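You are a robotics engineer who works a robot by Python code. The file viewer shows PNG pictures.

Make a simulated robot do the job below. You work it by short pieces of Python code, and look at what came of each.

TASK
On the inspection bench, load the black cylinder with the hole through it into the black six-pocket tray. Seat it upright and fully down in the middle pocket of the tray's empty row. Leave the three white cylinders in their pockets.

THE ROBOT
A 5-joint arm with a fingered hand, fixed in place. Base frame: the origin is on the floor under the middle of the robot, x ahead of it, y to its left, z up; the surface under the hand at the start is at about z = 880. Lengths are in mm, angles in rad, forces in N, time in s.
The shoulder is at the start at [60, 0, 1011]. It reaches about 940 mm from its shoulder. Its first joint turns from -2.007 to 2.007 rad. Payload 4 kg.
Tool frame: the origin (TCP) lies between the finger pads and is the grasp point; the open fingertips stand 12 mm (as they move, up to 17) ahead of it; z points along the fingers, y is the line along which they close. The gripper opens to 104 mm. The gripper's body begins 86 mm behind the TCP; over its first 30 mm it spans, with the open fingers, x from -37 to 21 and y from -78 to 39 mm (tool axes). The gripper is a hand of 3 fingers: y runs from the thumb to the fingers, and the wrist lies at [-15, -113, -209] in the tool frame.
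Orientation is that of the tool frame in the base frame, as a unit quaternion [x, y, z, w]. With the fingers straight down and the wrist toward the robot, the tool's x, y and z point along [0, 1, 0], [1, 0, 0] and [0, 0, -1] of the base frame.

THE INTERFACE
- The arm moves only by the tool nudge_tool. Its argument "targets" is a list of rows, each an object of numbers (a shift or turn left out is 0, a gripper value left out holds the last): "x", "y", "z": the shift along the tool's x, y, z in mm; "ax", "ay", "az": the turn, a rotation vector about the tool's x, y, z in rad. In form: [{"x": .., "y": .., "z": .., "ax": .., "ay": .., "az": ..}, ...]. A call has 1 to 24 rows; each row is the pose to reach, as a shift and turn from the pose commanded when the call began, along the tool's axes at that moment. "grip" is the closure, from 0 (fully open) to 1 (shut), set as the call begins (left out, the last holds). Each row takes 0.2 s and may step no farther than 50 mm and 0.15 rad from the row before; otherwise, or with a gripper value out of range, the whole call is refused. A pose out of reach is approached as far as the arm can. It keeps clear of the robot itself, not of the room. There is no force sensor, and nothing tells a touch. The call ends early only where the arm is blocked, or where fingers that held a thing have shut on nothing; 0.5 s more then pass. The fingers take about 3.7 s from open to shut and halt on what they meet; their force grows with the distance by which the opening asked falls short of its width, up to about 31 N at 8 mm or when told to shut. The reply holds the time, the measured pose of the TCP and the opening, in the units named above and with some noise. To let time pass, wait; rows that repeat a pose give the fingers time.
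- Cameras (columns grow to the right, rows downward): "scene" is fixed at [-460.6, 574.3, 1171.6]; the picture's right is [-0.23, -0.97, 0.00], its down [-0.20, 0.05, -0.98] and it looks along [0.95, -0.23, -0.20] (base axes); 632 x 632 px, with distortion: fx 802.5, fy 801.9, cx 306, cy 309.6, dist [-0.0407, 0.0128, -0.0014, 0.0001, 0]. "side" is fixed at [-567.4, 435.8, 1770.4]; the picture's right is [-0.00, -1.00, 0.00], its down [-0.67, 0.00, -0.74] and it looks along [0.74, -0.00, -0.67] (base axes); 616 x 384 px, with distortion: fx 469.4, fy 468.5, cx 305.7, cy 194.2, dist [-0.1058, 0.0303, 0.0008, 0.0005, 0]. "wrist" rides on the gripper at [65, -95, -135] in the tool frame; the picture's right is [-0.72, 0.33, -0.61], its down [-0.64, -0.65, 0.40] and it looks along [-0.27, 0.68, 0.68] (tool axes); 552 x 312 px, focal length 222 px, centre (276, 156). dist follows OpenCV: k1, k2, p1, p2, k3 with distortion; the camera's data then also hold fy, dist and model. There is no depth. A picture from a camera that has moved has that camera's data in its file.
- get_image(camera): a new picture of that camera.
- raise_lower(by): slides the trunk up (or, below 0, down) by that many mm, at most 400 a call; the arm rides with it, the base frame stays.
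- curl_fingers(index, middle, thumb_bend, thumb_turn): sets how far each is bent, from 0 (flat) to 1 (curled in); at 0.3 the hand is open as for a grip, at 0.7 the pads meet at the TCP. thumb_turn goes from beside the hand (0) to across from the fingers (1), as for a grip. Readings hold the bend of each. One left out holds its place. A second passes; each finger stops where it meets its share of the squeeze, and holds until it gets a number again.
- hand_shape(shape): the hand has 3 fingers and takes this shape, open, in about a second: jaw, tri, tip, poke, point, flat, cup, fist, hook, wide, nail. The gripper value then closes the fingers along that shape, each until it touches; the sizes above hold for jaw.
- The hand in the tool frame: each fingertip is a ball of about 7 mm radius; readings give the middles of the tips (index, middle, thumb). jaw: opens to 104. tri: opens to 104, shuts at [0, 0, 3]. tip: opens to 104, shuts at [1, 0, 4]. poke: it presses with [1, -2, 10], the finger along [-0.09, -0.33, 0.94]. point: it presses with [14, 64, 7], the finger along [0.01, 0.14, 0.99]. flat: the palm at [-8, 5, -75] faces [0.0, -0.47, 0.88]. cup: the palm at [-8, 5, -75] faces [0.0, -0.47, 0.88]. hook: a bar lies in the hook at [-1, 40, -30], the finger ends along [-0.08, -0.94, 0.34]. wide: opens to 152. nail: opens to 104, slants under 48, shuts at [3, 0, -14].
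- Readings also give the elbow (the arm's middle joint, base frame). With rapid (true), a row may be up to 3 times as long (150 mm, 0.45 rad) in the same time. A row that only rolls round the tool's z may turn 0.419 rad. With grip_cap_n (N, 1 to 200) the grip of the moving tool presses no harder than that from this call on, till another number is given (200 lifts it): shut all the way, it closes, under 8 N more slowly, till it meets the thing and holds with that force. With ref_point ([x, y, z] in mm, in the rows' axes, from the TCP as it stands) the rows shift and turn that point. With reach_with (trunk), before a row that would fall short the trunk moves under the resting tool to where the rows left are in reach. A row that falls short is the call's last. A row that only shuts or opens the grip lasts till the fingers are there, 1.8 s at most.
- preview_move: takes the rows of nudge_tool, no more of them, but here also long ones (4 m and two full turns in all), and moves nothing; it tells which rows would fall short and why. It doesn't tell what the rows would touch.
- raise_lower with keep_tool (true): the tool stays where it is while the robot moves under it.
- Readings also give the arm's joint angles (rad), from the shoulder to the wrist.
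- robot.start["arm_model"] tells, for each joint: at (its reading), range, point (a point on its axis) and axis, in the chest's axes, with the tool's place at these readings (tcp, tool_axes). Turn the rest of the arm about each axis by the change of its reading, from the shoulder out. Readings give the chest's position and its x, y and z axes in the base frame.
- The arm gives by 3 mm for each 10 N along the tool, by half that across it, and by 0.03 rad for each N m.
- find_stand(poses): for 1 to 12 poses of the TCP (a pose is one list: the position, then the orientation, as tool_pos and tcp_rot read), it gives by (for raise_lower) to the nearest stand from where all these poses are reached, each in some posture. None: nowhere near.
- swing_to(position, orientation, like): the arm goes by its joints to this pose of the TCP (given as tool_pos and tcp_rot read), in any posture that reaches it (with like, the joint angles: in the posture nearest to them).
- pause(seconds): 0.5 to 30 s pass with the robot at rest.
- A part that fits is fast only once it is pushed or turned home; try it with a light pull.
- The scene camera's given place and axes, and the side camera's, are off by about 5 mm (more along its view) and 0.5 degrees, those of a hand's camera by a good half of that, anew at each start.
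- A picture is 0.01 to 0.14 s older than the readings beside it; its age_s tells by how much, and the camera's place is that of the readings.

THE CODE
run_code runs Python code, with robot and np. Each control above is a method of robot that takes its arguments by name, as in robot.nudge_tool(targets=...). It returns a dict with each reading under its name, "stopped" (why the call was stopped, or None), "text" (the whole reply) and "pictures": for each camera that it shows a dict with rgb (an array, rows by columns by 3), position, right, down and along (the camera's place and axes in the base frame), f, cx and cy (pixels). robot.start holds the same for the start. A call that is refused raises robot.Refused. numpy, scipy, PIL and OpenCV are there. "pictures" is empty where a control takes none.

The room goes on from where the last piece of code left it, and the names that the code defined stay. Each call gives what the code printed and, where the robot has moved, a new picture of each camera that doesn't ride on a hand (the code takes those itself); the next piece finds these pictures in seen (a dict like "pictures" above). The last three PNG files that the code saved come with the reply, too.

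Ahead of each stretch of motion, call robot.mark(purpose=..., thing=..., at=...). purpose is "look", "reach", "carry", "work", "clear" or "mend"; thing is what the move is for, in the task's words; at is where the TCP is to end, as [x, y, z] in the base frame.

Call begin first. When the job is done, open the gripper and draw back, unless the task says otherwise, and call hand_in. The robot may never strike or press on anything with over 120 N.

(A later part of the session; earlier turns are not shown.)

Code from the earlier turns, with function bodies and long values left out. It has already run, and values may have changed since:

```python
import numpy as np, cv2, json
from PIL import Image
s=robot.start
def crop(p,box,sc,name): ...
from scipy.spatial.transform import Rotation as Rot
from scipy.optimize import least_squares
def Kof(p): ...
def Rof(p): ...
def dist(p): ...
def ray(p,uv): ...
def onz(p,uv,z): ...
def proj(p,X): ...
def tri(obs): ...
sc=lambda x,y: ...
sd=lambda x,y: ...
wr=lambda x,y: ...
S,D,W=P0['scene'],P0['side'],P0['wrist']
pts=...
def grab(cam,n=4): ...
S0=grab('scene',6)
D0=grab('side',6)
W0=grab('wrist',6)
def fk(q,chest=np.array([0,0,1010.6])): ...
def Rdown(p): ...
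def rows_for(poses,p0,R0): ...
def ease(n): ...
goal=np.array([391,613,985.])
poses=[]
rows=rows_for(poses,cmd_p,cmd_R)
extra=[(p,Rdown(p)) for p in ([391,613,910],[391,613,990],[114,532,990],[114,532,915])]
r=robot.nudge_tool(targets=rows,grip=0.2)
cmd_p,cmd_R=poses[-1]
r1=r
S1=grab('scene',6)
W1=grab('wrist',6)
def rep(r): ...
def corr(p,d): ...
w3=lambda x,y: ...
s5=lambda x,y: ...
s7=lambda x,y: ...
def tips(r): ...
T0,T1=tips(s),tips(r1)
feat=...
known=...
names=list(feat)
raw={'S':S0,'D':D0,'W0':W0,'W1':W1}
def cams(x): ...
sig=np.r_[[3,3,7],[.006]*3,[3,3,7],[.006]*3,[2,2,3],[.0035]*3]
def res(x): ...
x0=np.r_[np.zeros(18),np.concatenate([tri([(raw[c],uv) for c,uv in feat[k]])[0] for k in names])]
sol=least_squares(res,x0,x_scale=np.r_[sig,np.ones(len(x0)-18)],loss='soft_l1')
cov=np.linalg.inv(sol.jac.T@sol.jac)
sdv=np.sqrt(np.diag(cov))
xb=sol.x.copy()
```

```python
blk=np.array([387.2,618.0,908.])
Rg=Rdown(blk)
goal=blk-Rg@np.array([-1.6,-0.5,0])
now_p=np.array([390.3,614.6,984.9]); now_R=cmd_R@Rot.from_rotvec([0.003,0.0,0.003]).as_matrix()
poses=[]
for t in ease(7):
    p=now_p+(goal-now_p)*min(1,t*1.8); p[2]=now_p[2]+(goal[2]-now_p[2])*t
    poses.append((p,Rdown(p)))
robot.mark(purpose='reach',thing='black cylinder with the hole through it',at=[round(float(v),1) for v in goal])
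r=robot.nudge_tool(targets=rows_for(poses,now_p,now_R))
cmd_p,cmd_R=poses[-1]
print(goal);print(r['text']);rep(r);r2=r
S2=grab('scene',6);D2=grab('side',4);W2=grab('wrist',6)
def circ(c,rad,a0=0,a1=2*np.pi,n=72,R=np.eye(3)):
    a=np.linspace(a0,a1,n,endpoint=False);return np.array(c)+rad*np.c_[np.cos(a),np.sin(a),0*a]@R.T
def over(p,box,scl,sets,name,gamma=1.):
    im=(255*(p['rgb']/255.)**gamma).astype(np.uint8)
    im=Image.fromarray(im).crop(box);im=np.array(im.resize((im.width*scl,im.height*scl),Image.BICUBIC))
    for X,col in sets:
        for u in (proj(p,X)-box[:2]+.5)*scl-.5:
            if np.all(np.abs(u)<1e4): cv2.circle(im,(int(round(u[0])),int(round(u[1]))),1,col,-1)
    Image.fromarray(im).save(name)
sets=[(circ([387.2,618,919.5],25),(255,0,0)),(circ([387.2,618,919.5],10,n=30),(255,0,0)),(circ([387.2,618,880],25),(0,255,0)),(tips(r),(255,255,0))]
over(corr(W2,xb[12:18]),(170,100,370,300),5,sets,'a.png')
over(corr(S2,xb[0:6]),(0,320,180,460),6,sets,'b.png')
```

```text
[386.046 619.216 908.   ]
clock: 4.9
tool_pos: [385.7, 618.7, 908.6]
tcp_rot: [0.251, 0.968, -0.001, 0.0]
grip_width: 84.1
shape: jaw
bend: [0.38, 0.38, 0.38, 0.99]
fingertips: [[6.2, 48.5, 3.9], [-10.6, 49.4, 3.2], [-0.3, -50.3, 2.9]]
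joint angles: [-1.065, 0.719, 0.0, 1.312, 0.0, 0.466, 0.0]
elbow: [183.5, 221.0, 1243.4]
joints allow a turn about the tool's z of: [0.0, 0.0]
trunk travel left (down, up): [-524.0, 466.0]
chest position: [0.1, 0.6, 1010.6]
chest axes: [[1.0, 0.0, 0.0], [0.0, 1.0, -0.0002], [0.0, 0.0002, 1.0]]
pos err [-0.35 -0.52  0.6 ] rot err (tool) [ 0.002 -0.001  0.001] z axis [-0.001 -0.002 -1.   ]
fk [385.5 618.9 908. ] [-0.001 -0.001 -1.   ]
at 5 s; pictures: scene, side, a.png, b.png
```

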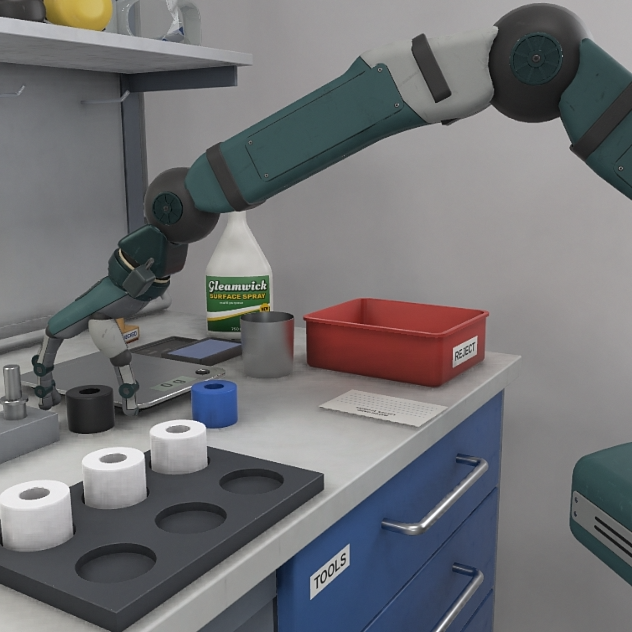

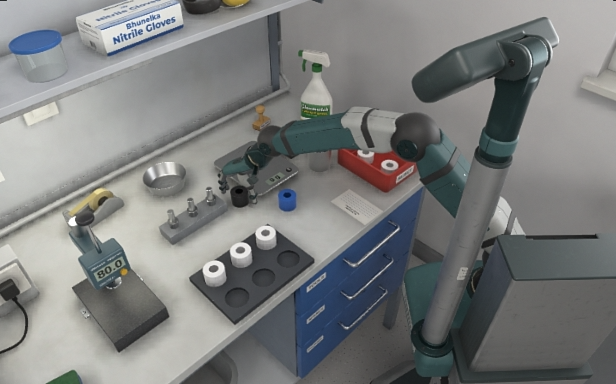

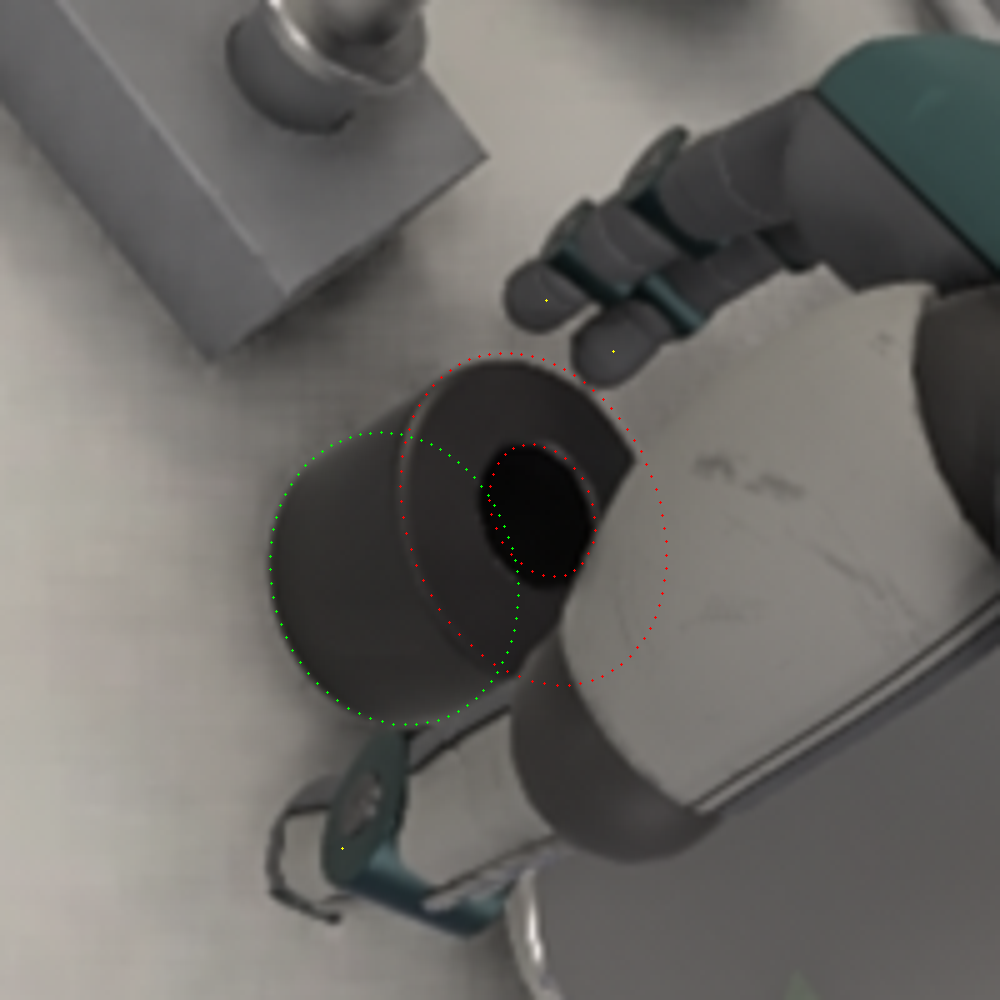

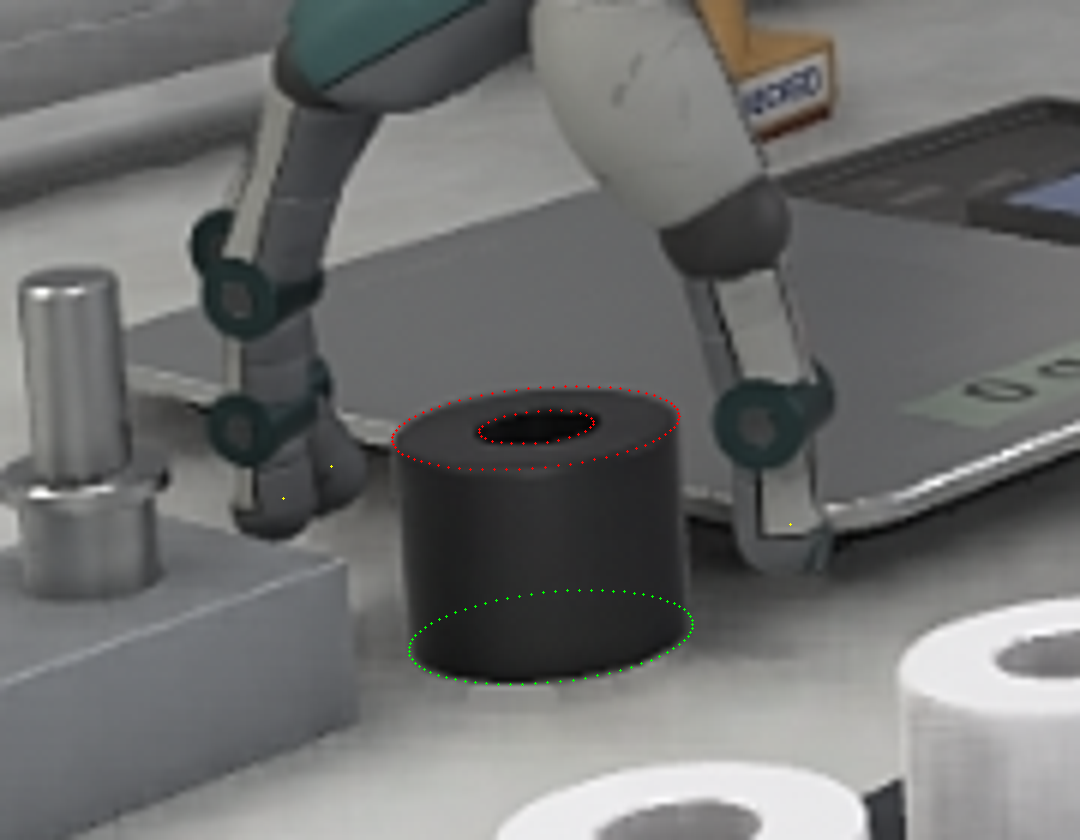

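```python
r=robot.nudge_tool(targets=[{'x':0}],grip=1.0,grip_cap_n=18)
print(r['text']);rep(r);r3=r
S3=grab('scene',6);W3=grab('wrist',6)
sets=sets[:3]+[(tips(r),(255,255,0))]
over(corr(W3,xb[12:18]),(170,100,370,300),5,sets,'a.png')
over(corr(S3,xb[0:6]),(0,320,180,460),6,sets,'b.png')
```

```text
clock: 7.5
tool_pos: [385.8, 619.1, 908.2]
tcp_rot: [0.251, 0.968, -0.001, 0.0]
grip_width: 40.6
shape: jaw
bend: [0.55, 0.55, 0.54, 1.0]
fingertips: [[6.2, 26.7, 4.9], [-10.7, 27.0, 3.4], [-0.4, -30.6, 2.5]]
joint angles: [-1.065, 0.719, 0.0, 1.311, 0.0, 0.464, 0.0]
elbow: [183.5, 221.0, 1243.4]
joints allow a turn about the tool's z of: [0.0, 0.0]
trunk travel left (down, up): [-524.0, 466.0]
chest position: [0.1, 0.7, 1010.6]
chest axes: [[1.0, 0.0, 0.0], [0.0, 1.0, -0.0003], [0.0, 0.0003, 1.0]]
pos err [-0.25 -0.12  0.2 ] rot err (tool) [ 0.002 -0.001  0.001] z axis [-0.001 -0.002 -1.   ]
fk [385.9 619.5 908.7] [ 0.001  0.002 -1.   ]
at 8 s; pictures: scene, side, a.png, b.png
```

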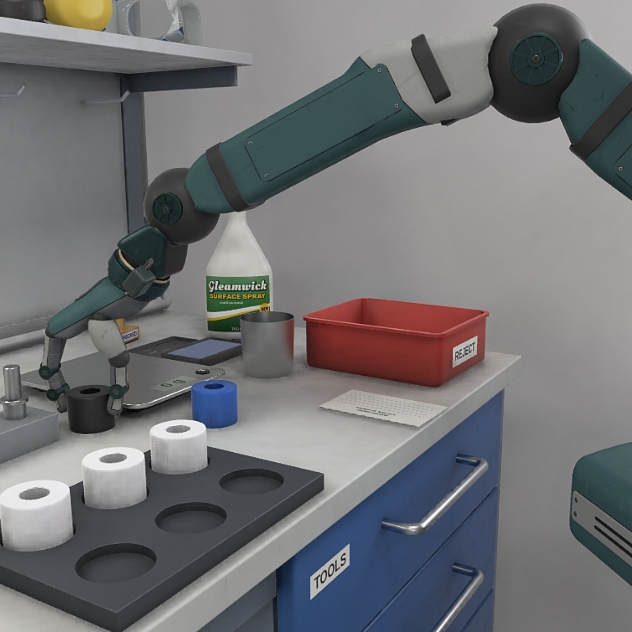

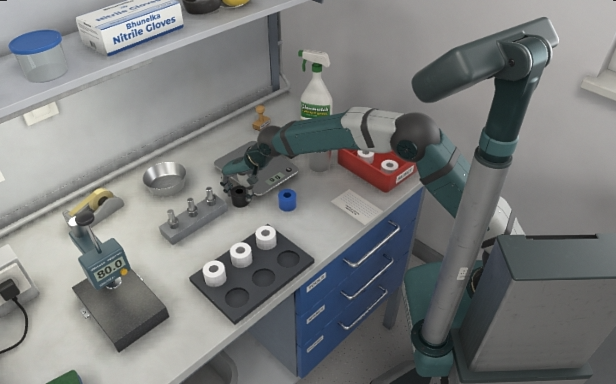

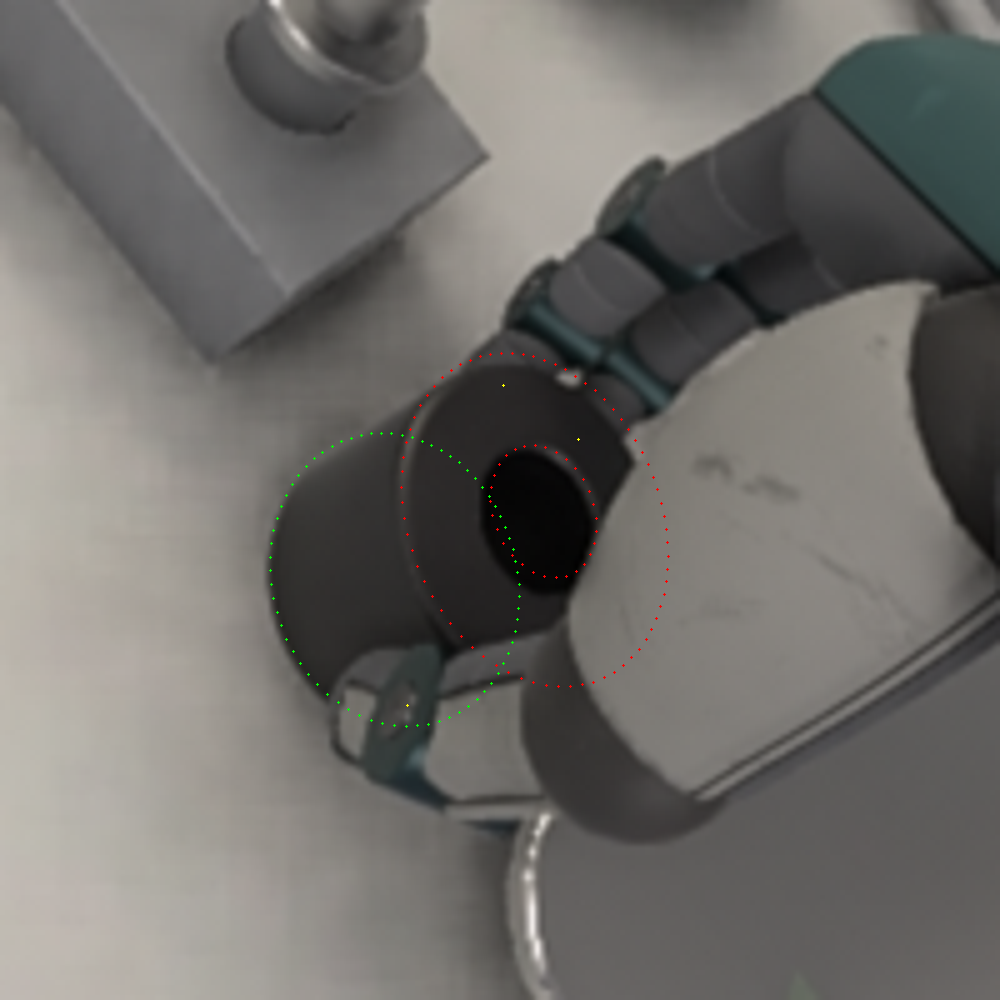

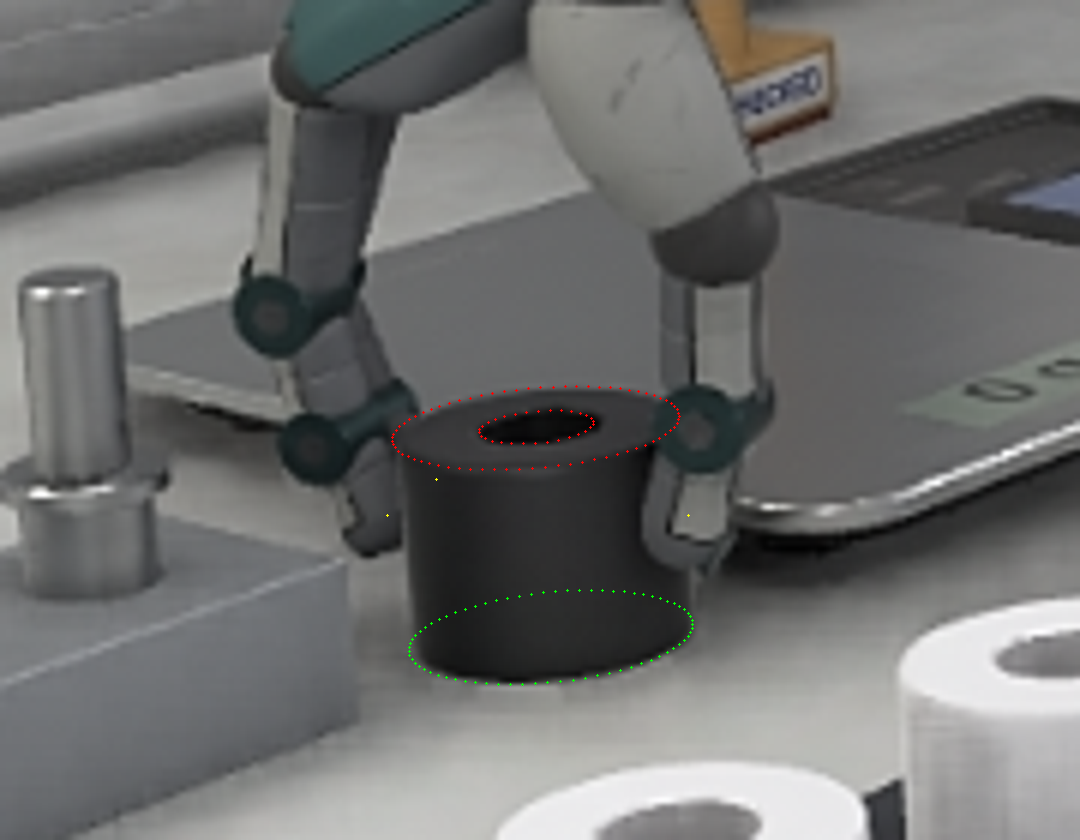

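```python
off=np.array([-2.4,-1.2,0])
pk=np.array([110,535.4,964.])
goal=pk-Rdown(pk)@off
sm=lambda t:(lambda u:u*u*(3-2*u))(np.clip(t,0,1))
poses=[];N=17
for i in range(1,N+1):
    p=cmd_p+(goal-cmd_p)*sm((i-2.5)/13.5)
    p[2]=cmd_p[2]+(988-cmd_p[2])*sm(i/6.)+(goal[2]-988)*sm((i-13)/4.)
    poses.append((p,Rdown(p)))
robot.mark(purpose='carry',thing='black cylinder to the middle pocket of the empty row',at=[round(float(goal[0]),1),round(float(goal[1]),1),914])
r=robot.nudge_tool(targets=rows_for(poses,cmd_p,cmd_R))
cmd_p,cmd_R=poses[-1]
print(goal);print(r['text']);rep(r);r4=r
S4=grab('scene',6);D4=grab('side',6);W4=grab('wrist',8)
def held(r,o=np.array([-2.4,-1.2,0.])):
    R=Rot.from_quat(r['tcp_rot']).as_matrix();p=np.array(r['tool_pos'])
    return [(circ(p+R@(o+[0,0,-11]),25,R=R),(255,0,0)),(circ(p+R@(o+[0,0,28]),25,R=R),(0,255,0))]
Xb=dict(zip(names,xb[18:].reshape(-1,3)))
sets=held(r)+[(circ(Xb[k],27),(0,255,255)) for k in('p1','p2','p3')]+[(circ(Xb[k],25),(0,0,255)) for k in('w1','w2','w3')]
over(corr(W4,xb[12:18]),(40,0,400,312),4,sets,'a.png',.7)
over(corr(S4,xb[0:6]),(60,340,300,580),5,sets,'b.png',.7)
```

```text
[107.763 536.881 964.   ]
clock: 9.4
tool_pos: [291.5, 589.1, 987.6]
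tcp_rot: [0.194, 0.981, 0.001, 0.003]
grip_width: 18.4
shape: jaw
bend: [0.7, 0.66, 0.64, 1.0]
fingertips: [[6.0, 10.8, 2.0], [-11.0, 14.7, 2.8], [1.4, -9.3, 0.9]]
joint angles: [-1.175, 0.438, 0.0, 1.536, 0.0, 0.518, -0.009]
elbow: [131.7, 165.2, 1303.2]
joints allow a turn about the tool's z of: [0.0, 0.0]
trunk travel left (down, up): [-524.0, 466.0]
chest position: [-0.2, 0.4, 1010.6]
chest axes: [[1.0, 0.0, 0.0003], [0.0, 1.0, 0.0], [-0.0003, 0.0, 1.0]]
stopped in row 8: the held thing left the tool; the commanded pose is now the measured one
pos err [183.74  52.22  23.6 ] rot err (tool) [-0.002 -0.006  0.274] z axis [ 0.006  0.001 -1.   ]
fk [290.3 589.5 988.5] [ 0.006  0.001 -1.   ]
at 10 s; pictures: scene, side, a.png, b.png
```

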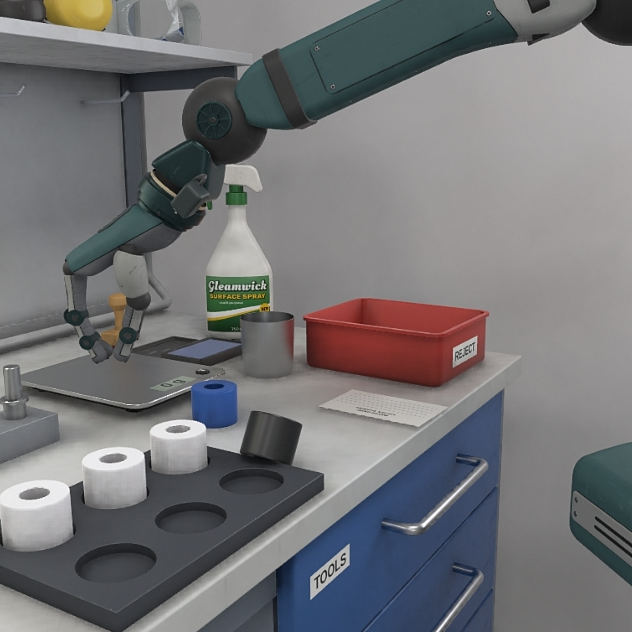

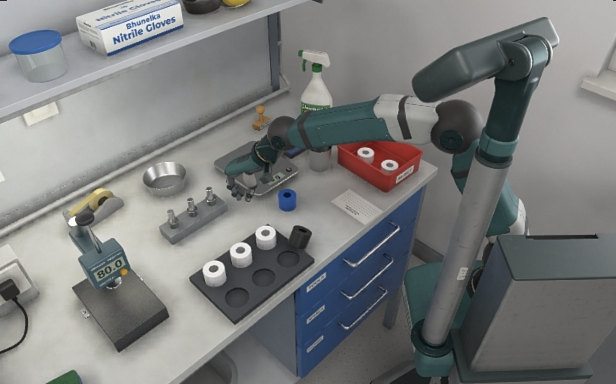

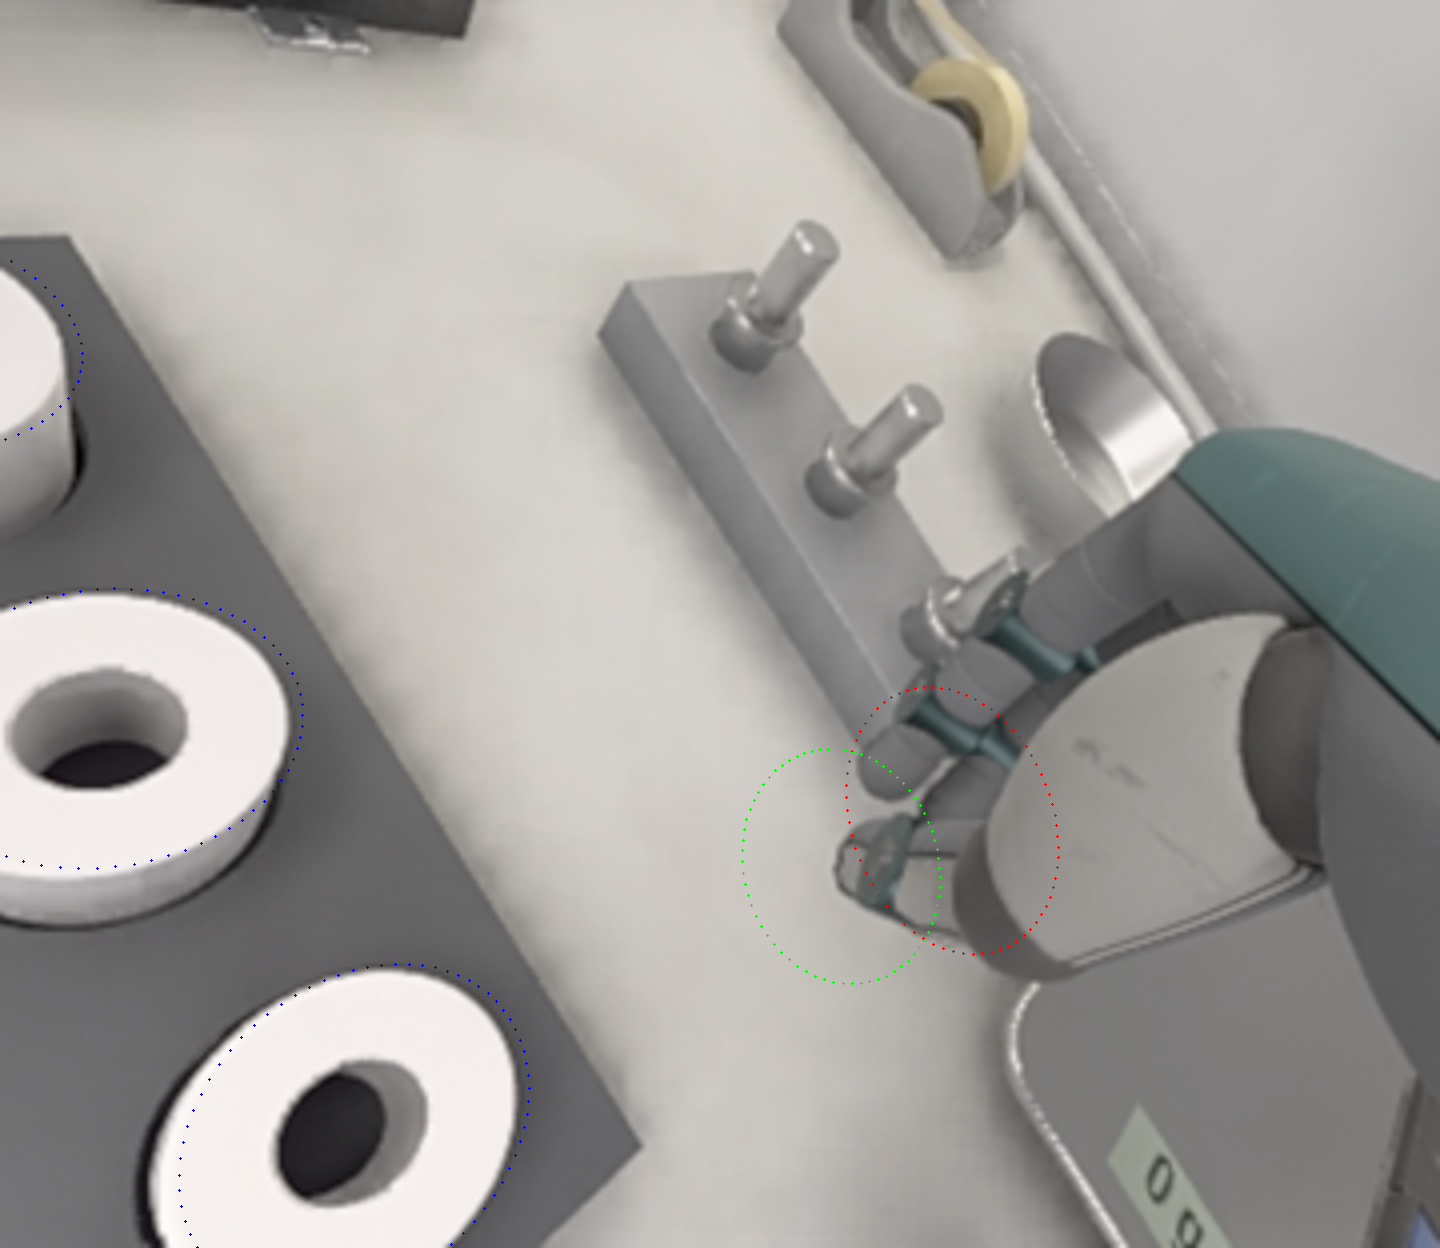

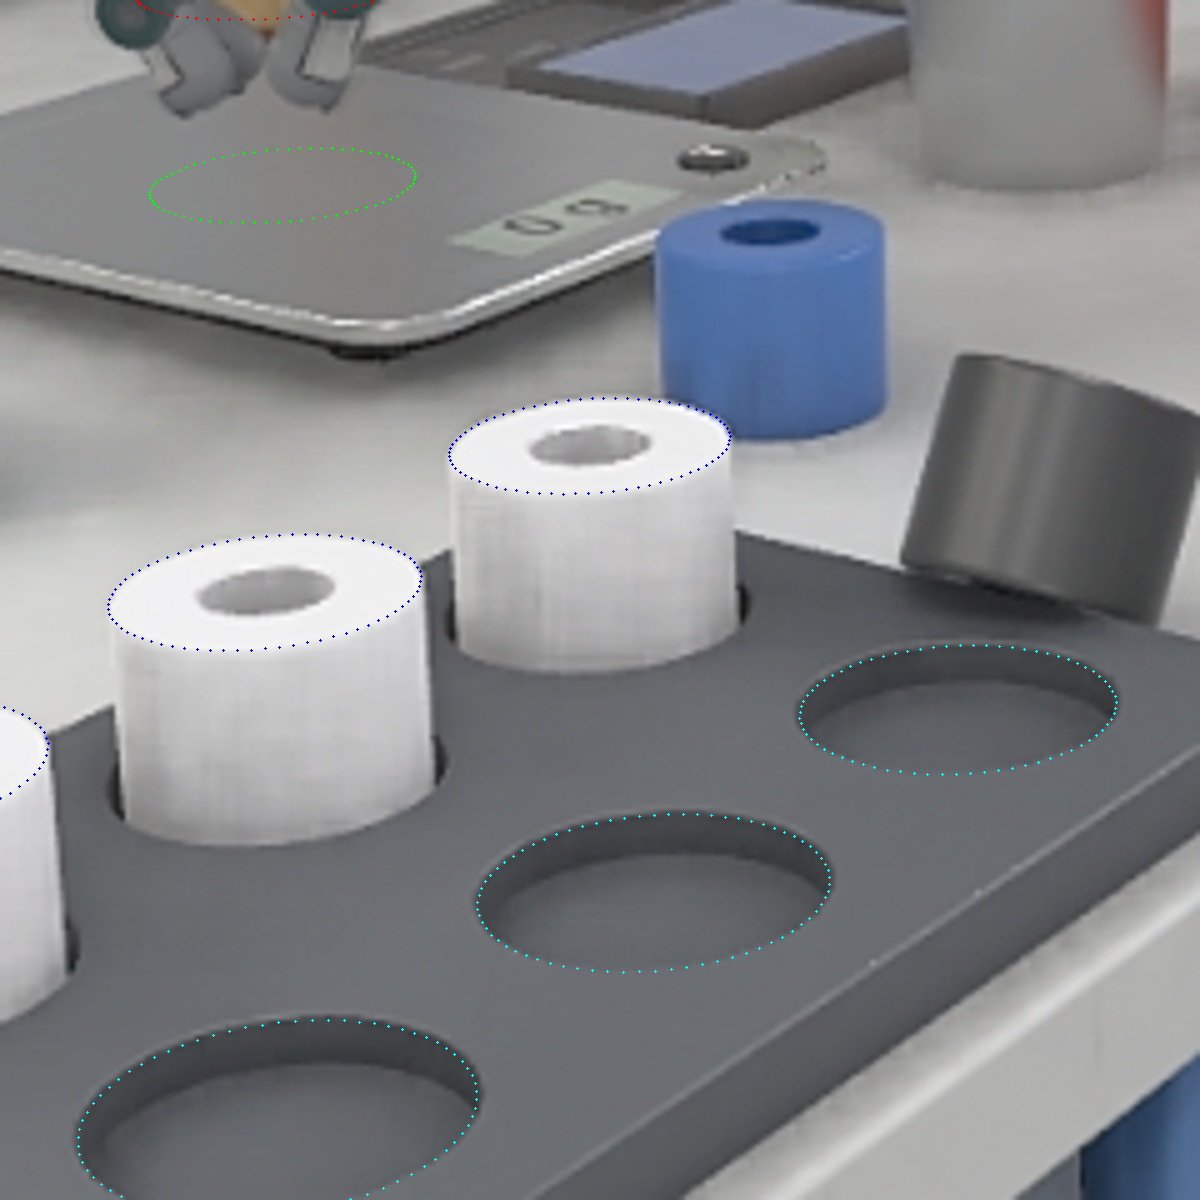

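```python
S5=grab('scene',8);D5=grab('side',8);W5=grab('wrist',8)
print(W4['position'],W5['position'],W4['pos_sd'],W5['pos_sd'])
def dif(a,b): return np.clip(np.abs(a['f32']/a['f32'].mean()-b['f32']/b['f32'].mean())*a['f32'].mean()*4,0,255).astype(np.uint8)
top=np.hstack([dif(S5,S0),dif(S5,S4)]);bot=np.hstack([dif(D5,D0),dif(D5,D4)]);bot=np.pad(bot,((0,0),(0,top.shape[1]-bot.shape[1]),(0,0)))
Image.fromarray(np.vstack([top,bot])).save('a.png')
over(S5,(220,390,330,490),7,[],'t1.png',.7);over(D5,(275,210,325,260),14,[],'t2.png',.7)
def hcat(fs,name):
    ims=[np.array(Image.open(f)) for f in fs];h=max(i.shape[0] for i in ims)
    Image.fromarray(np.hstack([np.pad(i,((0,h-i.shape[0]),(0,0),(0,0))) for i in ims])).save(name)
    import os
    for f in fs: os.remove(f)
hcat(['t1.png','t2.png'],'b.png')
over(W5,(0,0,552,312),3,[],'c.png',.8)
```

```text
[ 193.9  526.2 1121.5] [ 193.9  526.2 1121.5] [0. 0. 0.] [0. 0. 0.]
at 10 s; pictures: a.png, b.png, c.png
```

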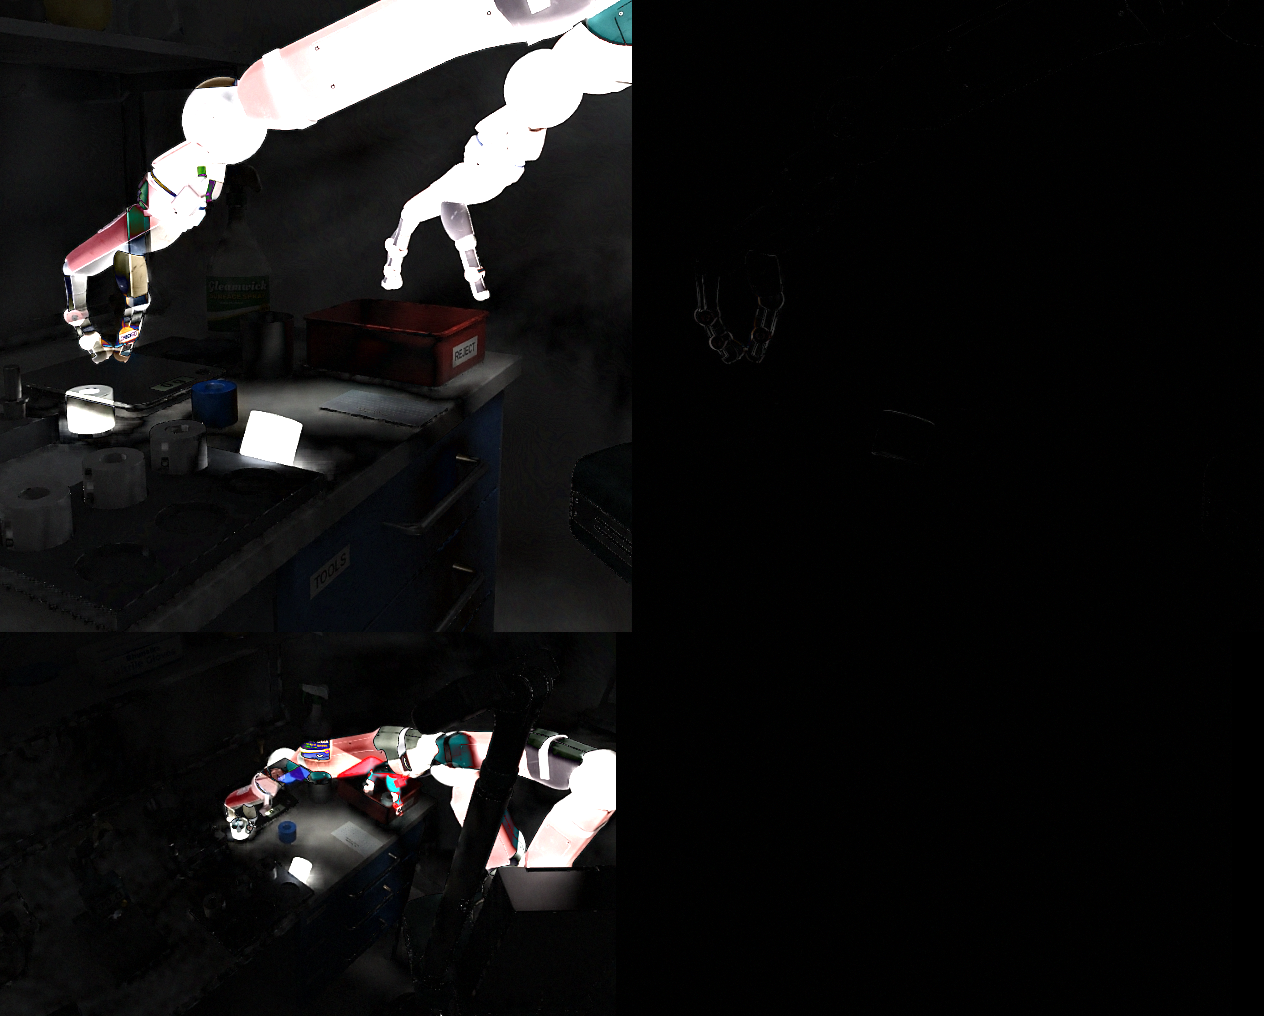

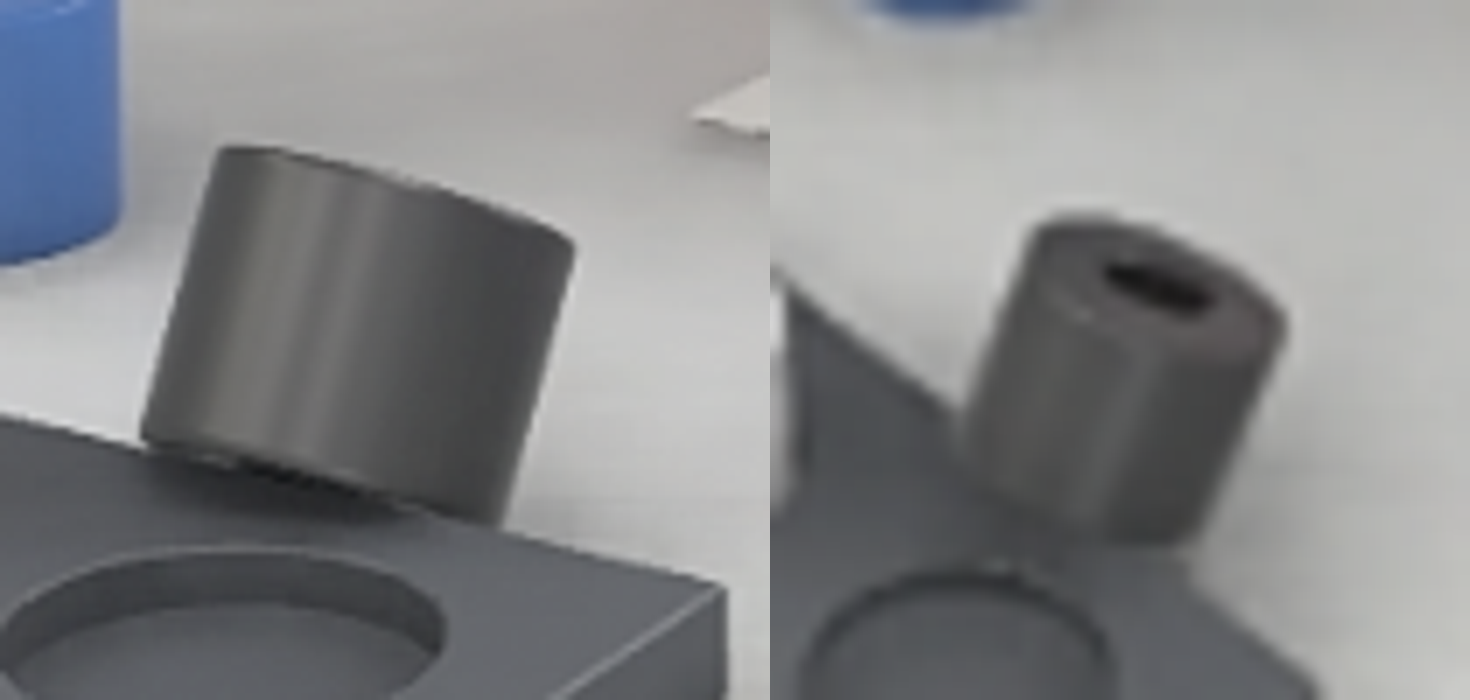

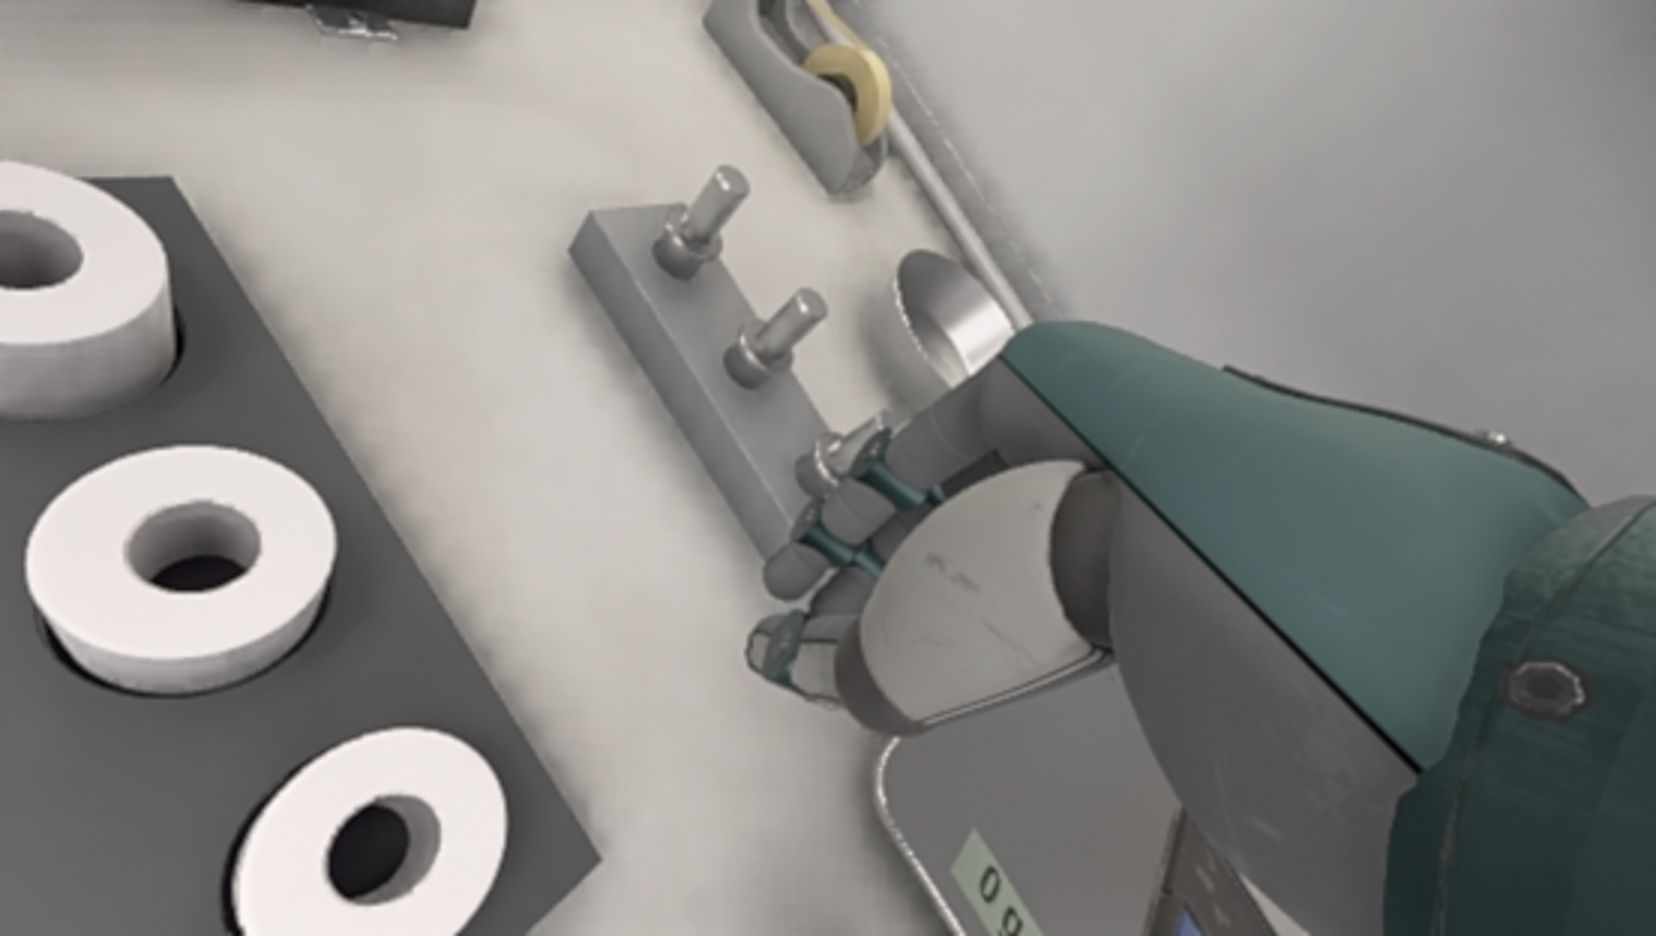

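```python
from scipy.ndimage import map_coordinates, gaussian_filter
def fproj(p,X):
    R=np.array([p['right'],p['down'],p['along']]);Xc=(np.atleast_2d(X)-p['position'])@R.T
    x=Xc[:,0]/Xc[:,2];y=Xc[:,1]/Xc[:,2];k1,k2,p1,p2,k3=dist(p);q=x*x+y*y;g=1+k1*q+k2*q*q
    return np.c_[p['f']*(x*g+2*p1*x*y+p2*(q+2*x*x))+p['cx'],p.get('fy',p['f'])*(y*g+p1*(q+2*y*y)+2*p2*x*y)+p['cy']]
def basis(ax,c,cam):
    ax=np.array(ax,float);ax/=np.linalg.norm(ax);v=cam['position']-c;v=v-ax*(v@ax);d=np.linalg.norm(v);v/=d;return v,np.cross(ax,v),ax,d
def arc(cam,c,rad,a0,a1,n,ax=(0,0,1)):   # angle 0 faces the camera
    c=np.array(c,float);u,v,_,_=basis(ax,c,cam);a=np.radians(np.linspace(a0,a1,n))
    return c+rad*(np.outer(np.cos(a),u)+np.outer(np.sin(a),v))
def sidel(cam,c,rad,h0,h1,sg,n,ax=(0,0,1)):
    c=np.array(c,float);u,v,w,d=basis(ax,c,cam);a=sg*np.arccos(min(.999,rad/d))
    return c+rad*(np.cos(a)*u+np.sin(a)*v)+np.outer(np.linspace(h0,h1,n),w)
def seg(a,b,t0,t1,n): return np.array(a)+np.outer(np.linspace(t0,t1,n),np.array(b)-a)
def measure(img,uv,rng,thr=3):
    t=np.gradient(uv,axis=0);t/=np.linalg.norm(t,axis=1)[:,None];nrm=np.c_[-t[:,1],t[:,0]]
    ss=np.arange(-rng-.5,rng+.51,.1);P=uv[:,None]+nrm[:,None]*ss[None,:,None]
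    v=np.stack([map_coordinates(img[...,c],[P[...,1],P[...,0]],order=3,mode='nearest') for c in range(3)],-1)
    g=np.linalg.norm(v[:,10:]-v[:,:-10],axis=-1)/1.732;i=g.argmax(1);m=uv+nrm*ss[5:-5][i][:,None]
    ok=(g.max(1)>thr)&(i>0)&(i<g.shape[1]-1)&(m[:,0]>2)&(m[:,1]>2)&(m[:,0]<img.shape[1]-3)&(m[:,1]<img.shape[0]-3)
    return m,nrm,ok
class Fit:
    def __init__(s,spec):
        s.k=list(spec);s.n=[np.size(spec[k][0]) for k in s.k]
        s.x=np.concatenate([np.ravel(spec[k][0]) for k in s.k]).astype(float)
        s.mu=np.concatenate([np.ravel(spec[k][2] if len(spec[k])>2 else spec[k][0]) for k in s.k]).astype(float)
        s.sg=np.concatenate([np.broadcast_to(spec[k][1],(n,)) for k,n in zip(s.k,s.n)]).astype(float)
    def d(s,x):
        o={};i=0
        for k,n in zip(s.k,s.n):o[k]=x[i] if n==1 else x[i:i+n];i+=n
        return o
    def run(s,model,rngs=(3,2,1.5),es=.6):
        for rg in rngs:
            cur,_=model(s.d(s.x));M=[measure(c['f32'],fproj(c,X),rg) for c,X in cur]
            def f(x):
                cur,ex=model(s.d(x))
                e=np.concatenate([((fproj(c,X)-m)*n).sum(1)[ok] for (c,X),(m,n,ok) in zip(cur,M)]);s.e=e
                e=np.sign(e)*.4*np.sqrt(np.log1p((e/.4)**2))/es
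                return np.r_[(x-s.mu)/s.sg,ex,e]
            so=least_squares(f,s.x,x_scale=s.sg,max_nfev=15);s.x=so.x
        s.sd=np.sqrt(np.diag(np.linalg.inv(so.jac.T@so.jac)));s.v=s.d(s.x);s.cur,s.ex=model(s.v)
        print('edges',len(s.e),'median abs',np.median(np.abs(s.e)).round(3))
    def show(s,keys=None):
        sd=s.d(s.sd)
        for k in keys or s.k:print(k,np.round(s.v[k],4),'+-',np.round(sd[k],3))
for nm,p in dict(S0=S0,D0=D0,W0=W0,W1=W1,W2=W2,W3=W3,W5=W5,S5=S5,D5=D5).items():p['name']=nm
def trayX(v,a,b,z):
    t=v['ta'];return np.r_[v['p2']+a*np.array([np.cos(t),np.sin(t)])+b*np.array([-np.sin(t),np.cos(t)]),z]
pfeat={k:list(feat[k]) for k in('bolt1','bolt2','bolt3','blk1','card1','card2','card3','card4')}
pfeat['bolt1'].append(('W5',w3(731,181)));pfeat['bolt2'].append(('W5',w3(809,304)))
pfeat['blk1'].append(('W2',np.array([170+290.5/5-.5,100+296.5/5-.5])))
pfeat['blk2']=[('W1',w3(676,474)),('W2',np.array([170+490.5/5-.5,100+156.5/5-.5]))]
pfeat['blk3']=[('W1',w3(181,98)),('W5',w3(590,212))]
z6=np.zeros(6);ps=np.r_[[.35]*3,[.0015]*3]
spec={'S':(xb[:6],sig[:6],z6),'D':(xb[6:12],sig[6:12],z6),'W':(xb[12:18],sig[12:18],z6),'W0':(z6,ps),'W1':(z6,ps),'W2':(z6,ps),'W5':(z6,ps*3),
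'zt':(880,3),'h':(39.5,2),'r':(24.8,1),'rt':(24.5,1),'rh':(10.5,1),'rw':(25,1),'rwh':(10.5,1),'zw':(926.5,5),'ztr':(893.8,5),'dep':(7,3),'rp':(27.3,2),'pitch':(80.4,2),'pitch2':(80.4,2),
'black':([387.2,618],10),'blue':([370,485.6],10),'w1':(Xb['w1'][:2]-[1.5,0],10),'w2':(Xb['w2'][:2]-[1.5,0],10),'w3':(Xb['w3'][:2]-[2,0],10),'p2':([108.5,535.4],10),'ta':(-np.pi/4,.1),'la':(121,5),'lb':(43,5),'rtip':(6.8,1)}
raw.update(W2=W2,W5=W5)
for k in pfeat: spec[k]=(tri([(corr(raw[c],xb[{'S':0,'D':6,'W':12}[c[0]]:][:6]),uv) for c,uv in pfeat[k]])[0],30)
Sc=corr(S0,xb[:6]);print([ (onz(Sc,pts[k][0],893.8)[:2]-[110,535.4])@np.array([[.7071,.7071],[-.7071,.7071]]) for k in('c_near','c_right')])
def model(v):
    C={'S':corr(S0,v['S']),'D':corr(D0,v['D'])}
    for k in('W0','W1','W2','W5'):C[k]=corr(raw[k],v['W']+v[k])
    cur=[];A=lambda c,*a,**k:cur.append((C[c],arc(C[c],*a,**k)));L=lambda c,*a:cur.append((C[c],sidel(C[c],*a)))
    for ob,cs in(('black',('S','D','W1','W2')),('blue',('S','D','W0'))):
        b=np.r_[v[ob],v['zt']];t=b+[0,0,v['h']]
        for c in cs:
            n=6 if c=='D' else 12
            A(c,b+[0,0,.3],v['rt'],-70,70,n)
            if c=='W2':A(c,t,v['rt'],205,275,8);A(c,t,v['rh'],190,440,12)
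            else:A(c,t,v['rt'],100,260,n);A(c,t,v['rh'],0,340,n+4)
            for sg in(-1,1):L(c,b,v['r'],6,33,sg,n//2)
    for ob in('w1','w2','w3'):
        t=np.r_[v[ob],v['zw']]
        for c in('S','D','W5'):
            n=8 if c=='D' else 16
            A(c,t,v['rw'],95,265,n);A(c,t,v['rwh'],0,340,n)
            if c!='W5':
                for sg in(-1,1):L(c,t,v['rw'],-4,-26,sg,n//3)
    for a in(-1,0,1):
        t=trayX(v,a*v['pitch'],0,v['ztr'])
        A('S',t,v['rp'],70,290,20);A('S',t-[0,0,v['dep']],v['rp'],135,225,8)
    la,lb=v['la'],v['lb'];K=[trayX(v,a,b,v['ztr']) for a,b in((-la,-lb),(la,-lb),(la,v['pitch2']+lb),(-la,v['pitch2']+lb))]
    cur+=[(C['S'],seg(K[1],K[2],.05,.8,12)),(C['D'],seg(K[1],K[2],.05,.75,10)),(C['W5'],seg(K[2],K[3],.03,.97,20)),(C['W5'],seg(K[2],K[1],.02,.15,5)),(C['W5'],seg(K[3],K[0],.02,.12,5)),(C['D'],seg(K[3],K[2],.02,.14,4))]
    Wt=corr(W1,v['W'])
    for T in T1[:2]:
        w=T-Wt['position'];w/=np.linalg.norm(w);u=Wt['right']-w*(w@Wt['right']);u/=np.linalg.norm(u);a=np.radians(np.linspace(75,215,10))
        cur.append((Wt,T+v['rtip']*(np.outer(np.cos(a),u)+np.outer(np.sin(a),np.cross(w,u)))))
    ex=[(fproj(C[c],v[k])[0]-uv)/.6 for k in pfeat for c,uv in pfeat[k]]+[(fproj(C[c],P)[0]-uv)/sg for c,P,uv,sg in known if c=='S']
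    ex.append([(v[k][2]-v['zt']-.5)/.5 for k in('card1','card2','card3','card4')])
    return cur,np.concatenate(ex)
F=Fit(spec);F.run(model,(4,3,2,1.5));F.show([k for k in spec if k not in pfeat])
def showfit(F,nm,box,scl,name,gamma=.7):
    cs=[(c,X) for c,X in F.cur if c['name']==nm];over(cs[0][0],box,scl,[(X,(255,0,0)) for c,X in cs],name,gamma)
showfit(F,'S0',(0,360,340,632),4,'a.png');showfit(F,'W5',(0,0,330,312),3,'b.png');showfit(F,'W1',(160,120,330,270),6,'c.png')
```

```text
[array([-125.283,  -45.259]), array([125.778, -44.799])]
edges 709 median abs 0.104
S [ 0.561 -0.888 -7.122 -0.003  0.004 -0.011] +- [1.729 1.467 1.57  0.002 0.002 0.001]
D [-0.369  0.05  -6.284  0.001 -0.001 -0.004] +- [2.505 2.447 2.939 0.002 0.002 0.002]
W [ 1.268 -2.497  0.566 -0.001 -0.001 -0.002] +- [0.693 0.576 1.082 0.002 0.002 0.002]
W0 [ 0.087 -0.069  0.046 -0.    -0.001 -0.   ] +- [0.337 0.333 0.338 0.001 0.001 0.001]
W1 [-0.345  0.106 -0.06   0.001  0.002 -0.   ] +- [0.302 0.3   0.328 0.001 0.001 0.001]
W2 [ 0.248 -0.059 -0.017 -0.    -0.001  0.   ] +- [0.296 0.296 0.331 0.001 0.001 0.001]
W5 [ 0.417 -0.43   0.382 -0.002 -0.005 -0.003] +- [0.687 0.719 0.635 0.003 0.003 0.003]
zt 879.7853 +- 0.884
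h 39.2399 +- 0.24
r 24.3843 +- 0.125
rt 24.5436 +- 0.146
rh 10.6906 +- 0.106
rw 25.0217 +- 0.097
rwh 10.7719 +- 0.067
zw 926.7597 +- 0.863
ztr 894.6941 +- 0.958
dep 7.5178 +- 0.147
rp 27.4404 +- 0.125
pitch 79.9599 +- 0.299
pitch2 80.6571 +- 1.858
black [387.138 617.46 ] +- [0.948 0.627]
blue [370.469 485.27 ] +- [1.044 0.516]
w1 [109.865 648.089] +- [0.893 0.768]
w2 [166.452 591.463] +- [0.901 0.656]
w3 [222.993 534.803] +- [0.986 0.579]
p2 [109.623 534.929] +- [0.984 0.681]
ta -0.7863 +- 0.002
la 125.0265 +- 0.432
lb 44.6097 +- 1.899
rtip 6.7997 +- 0.444
at 10 s; pictures: a.png, b.png, c.png
```

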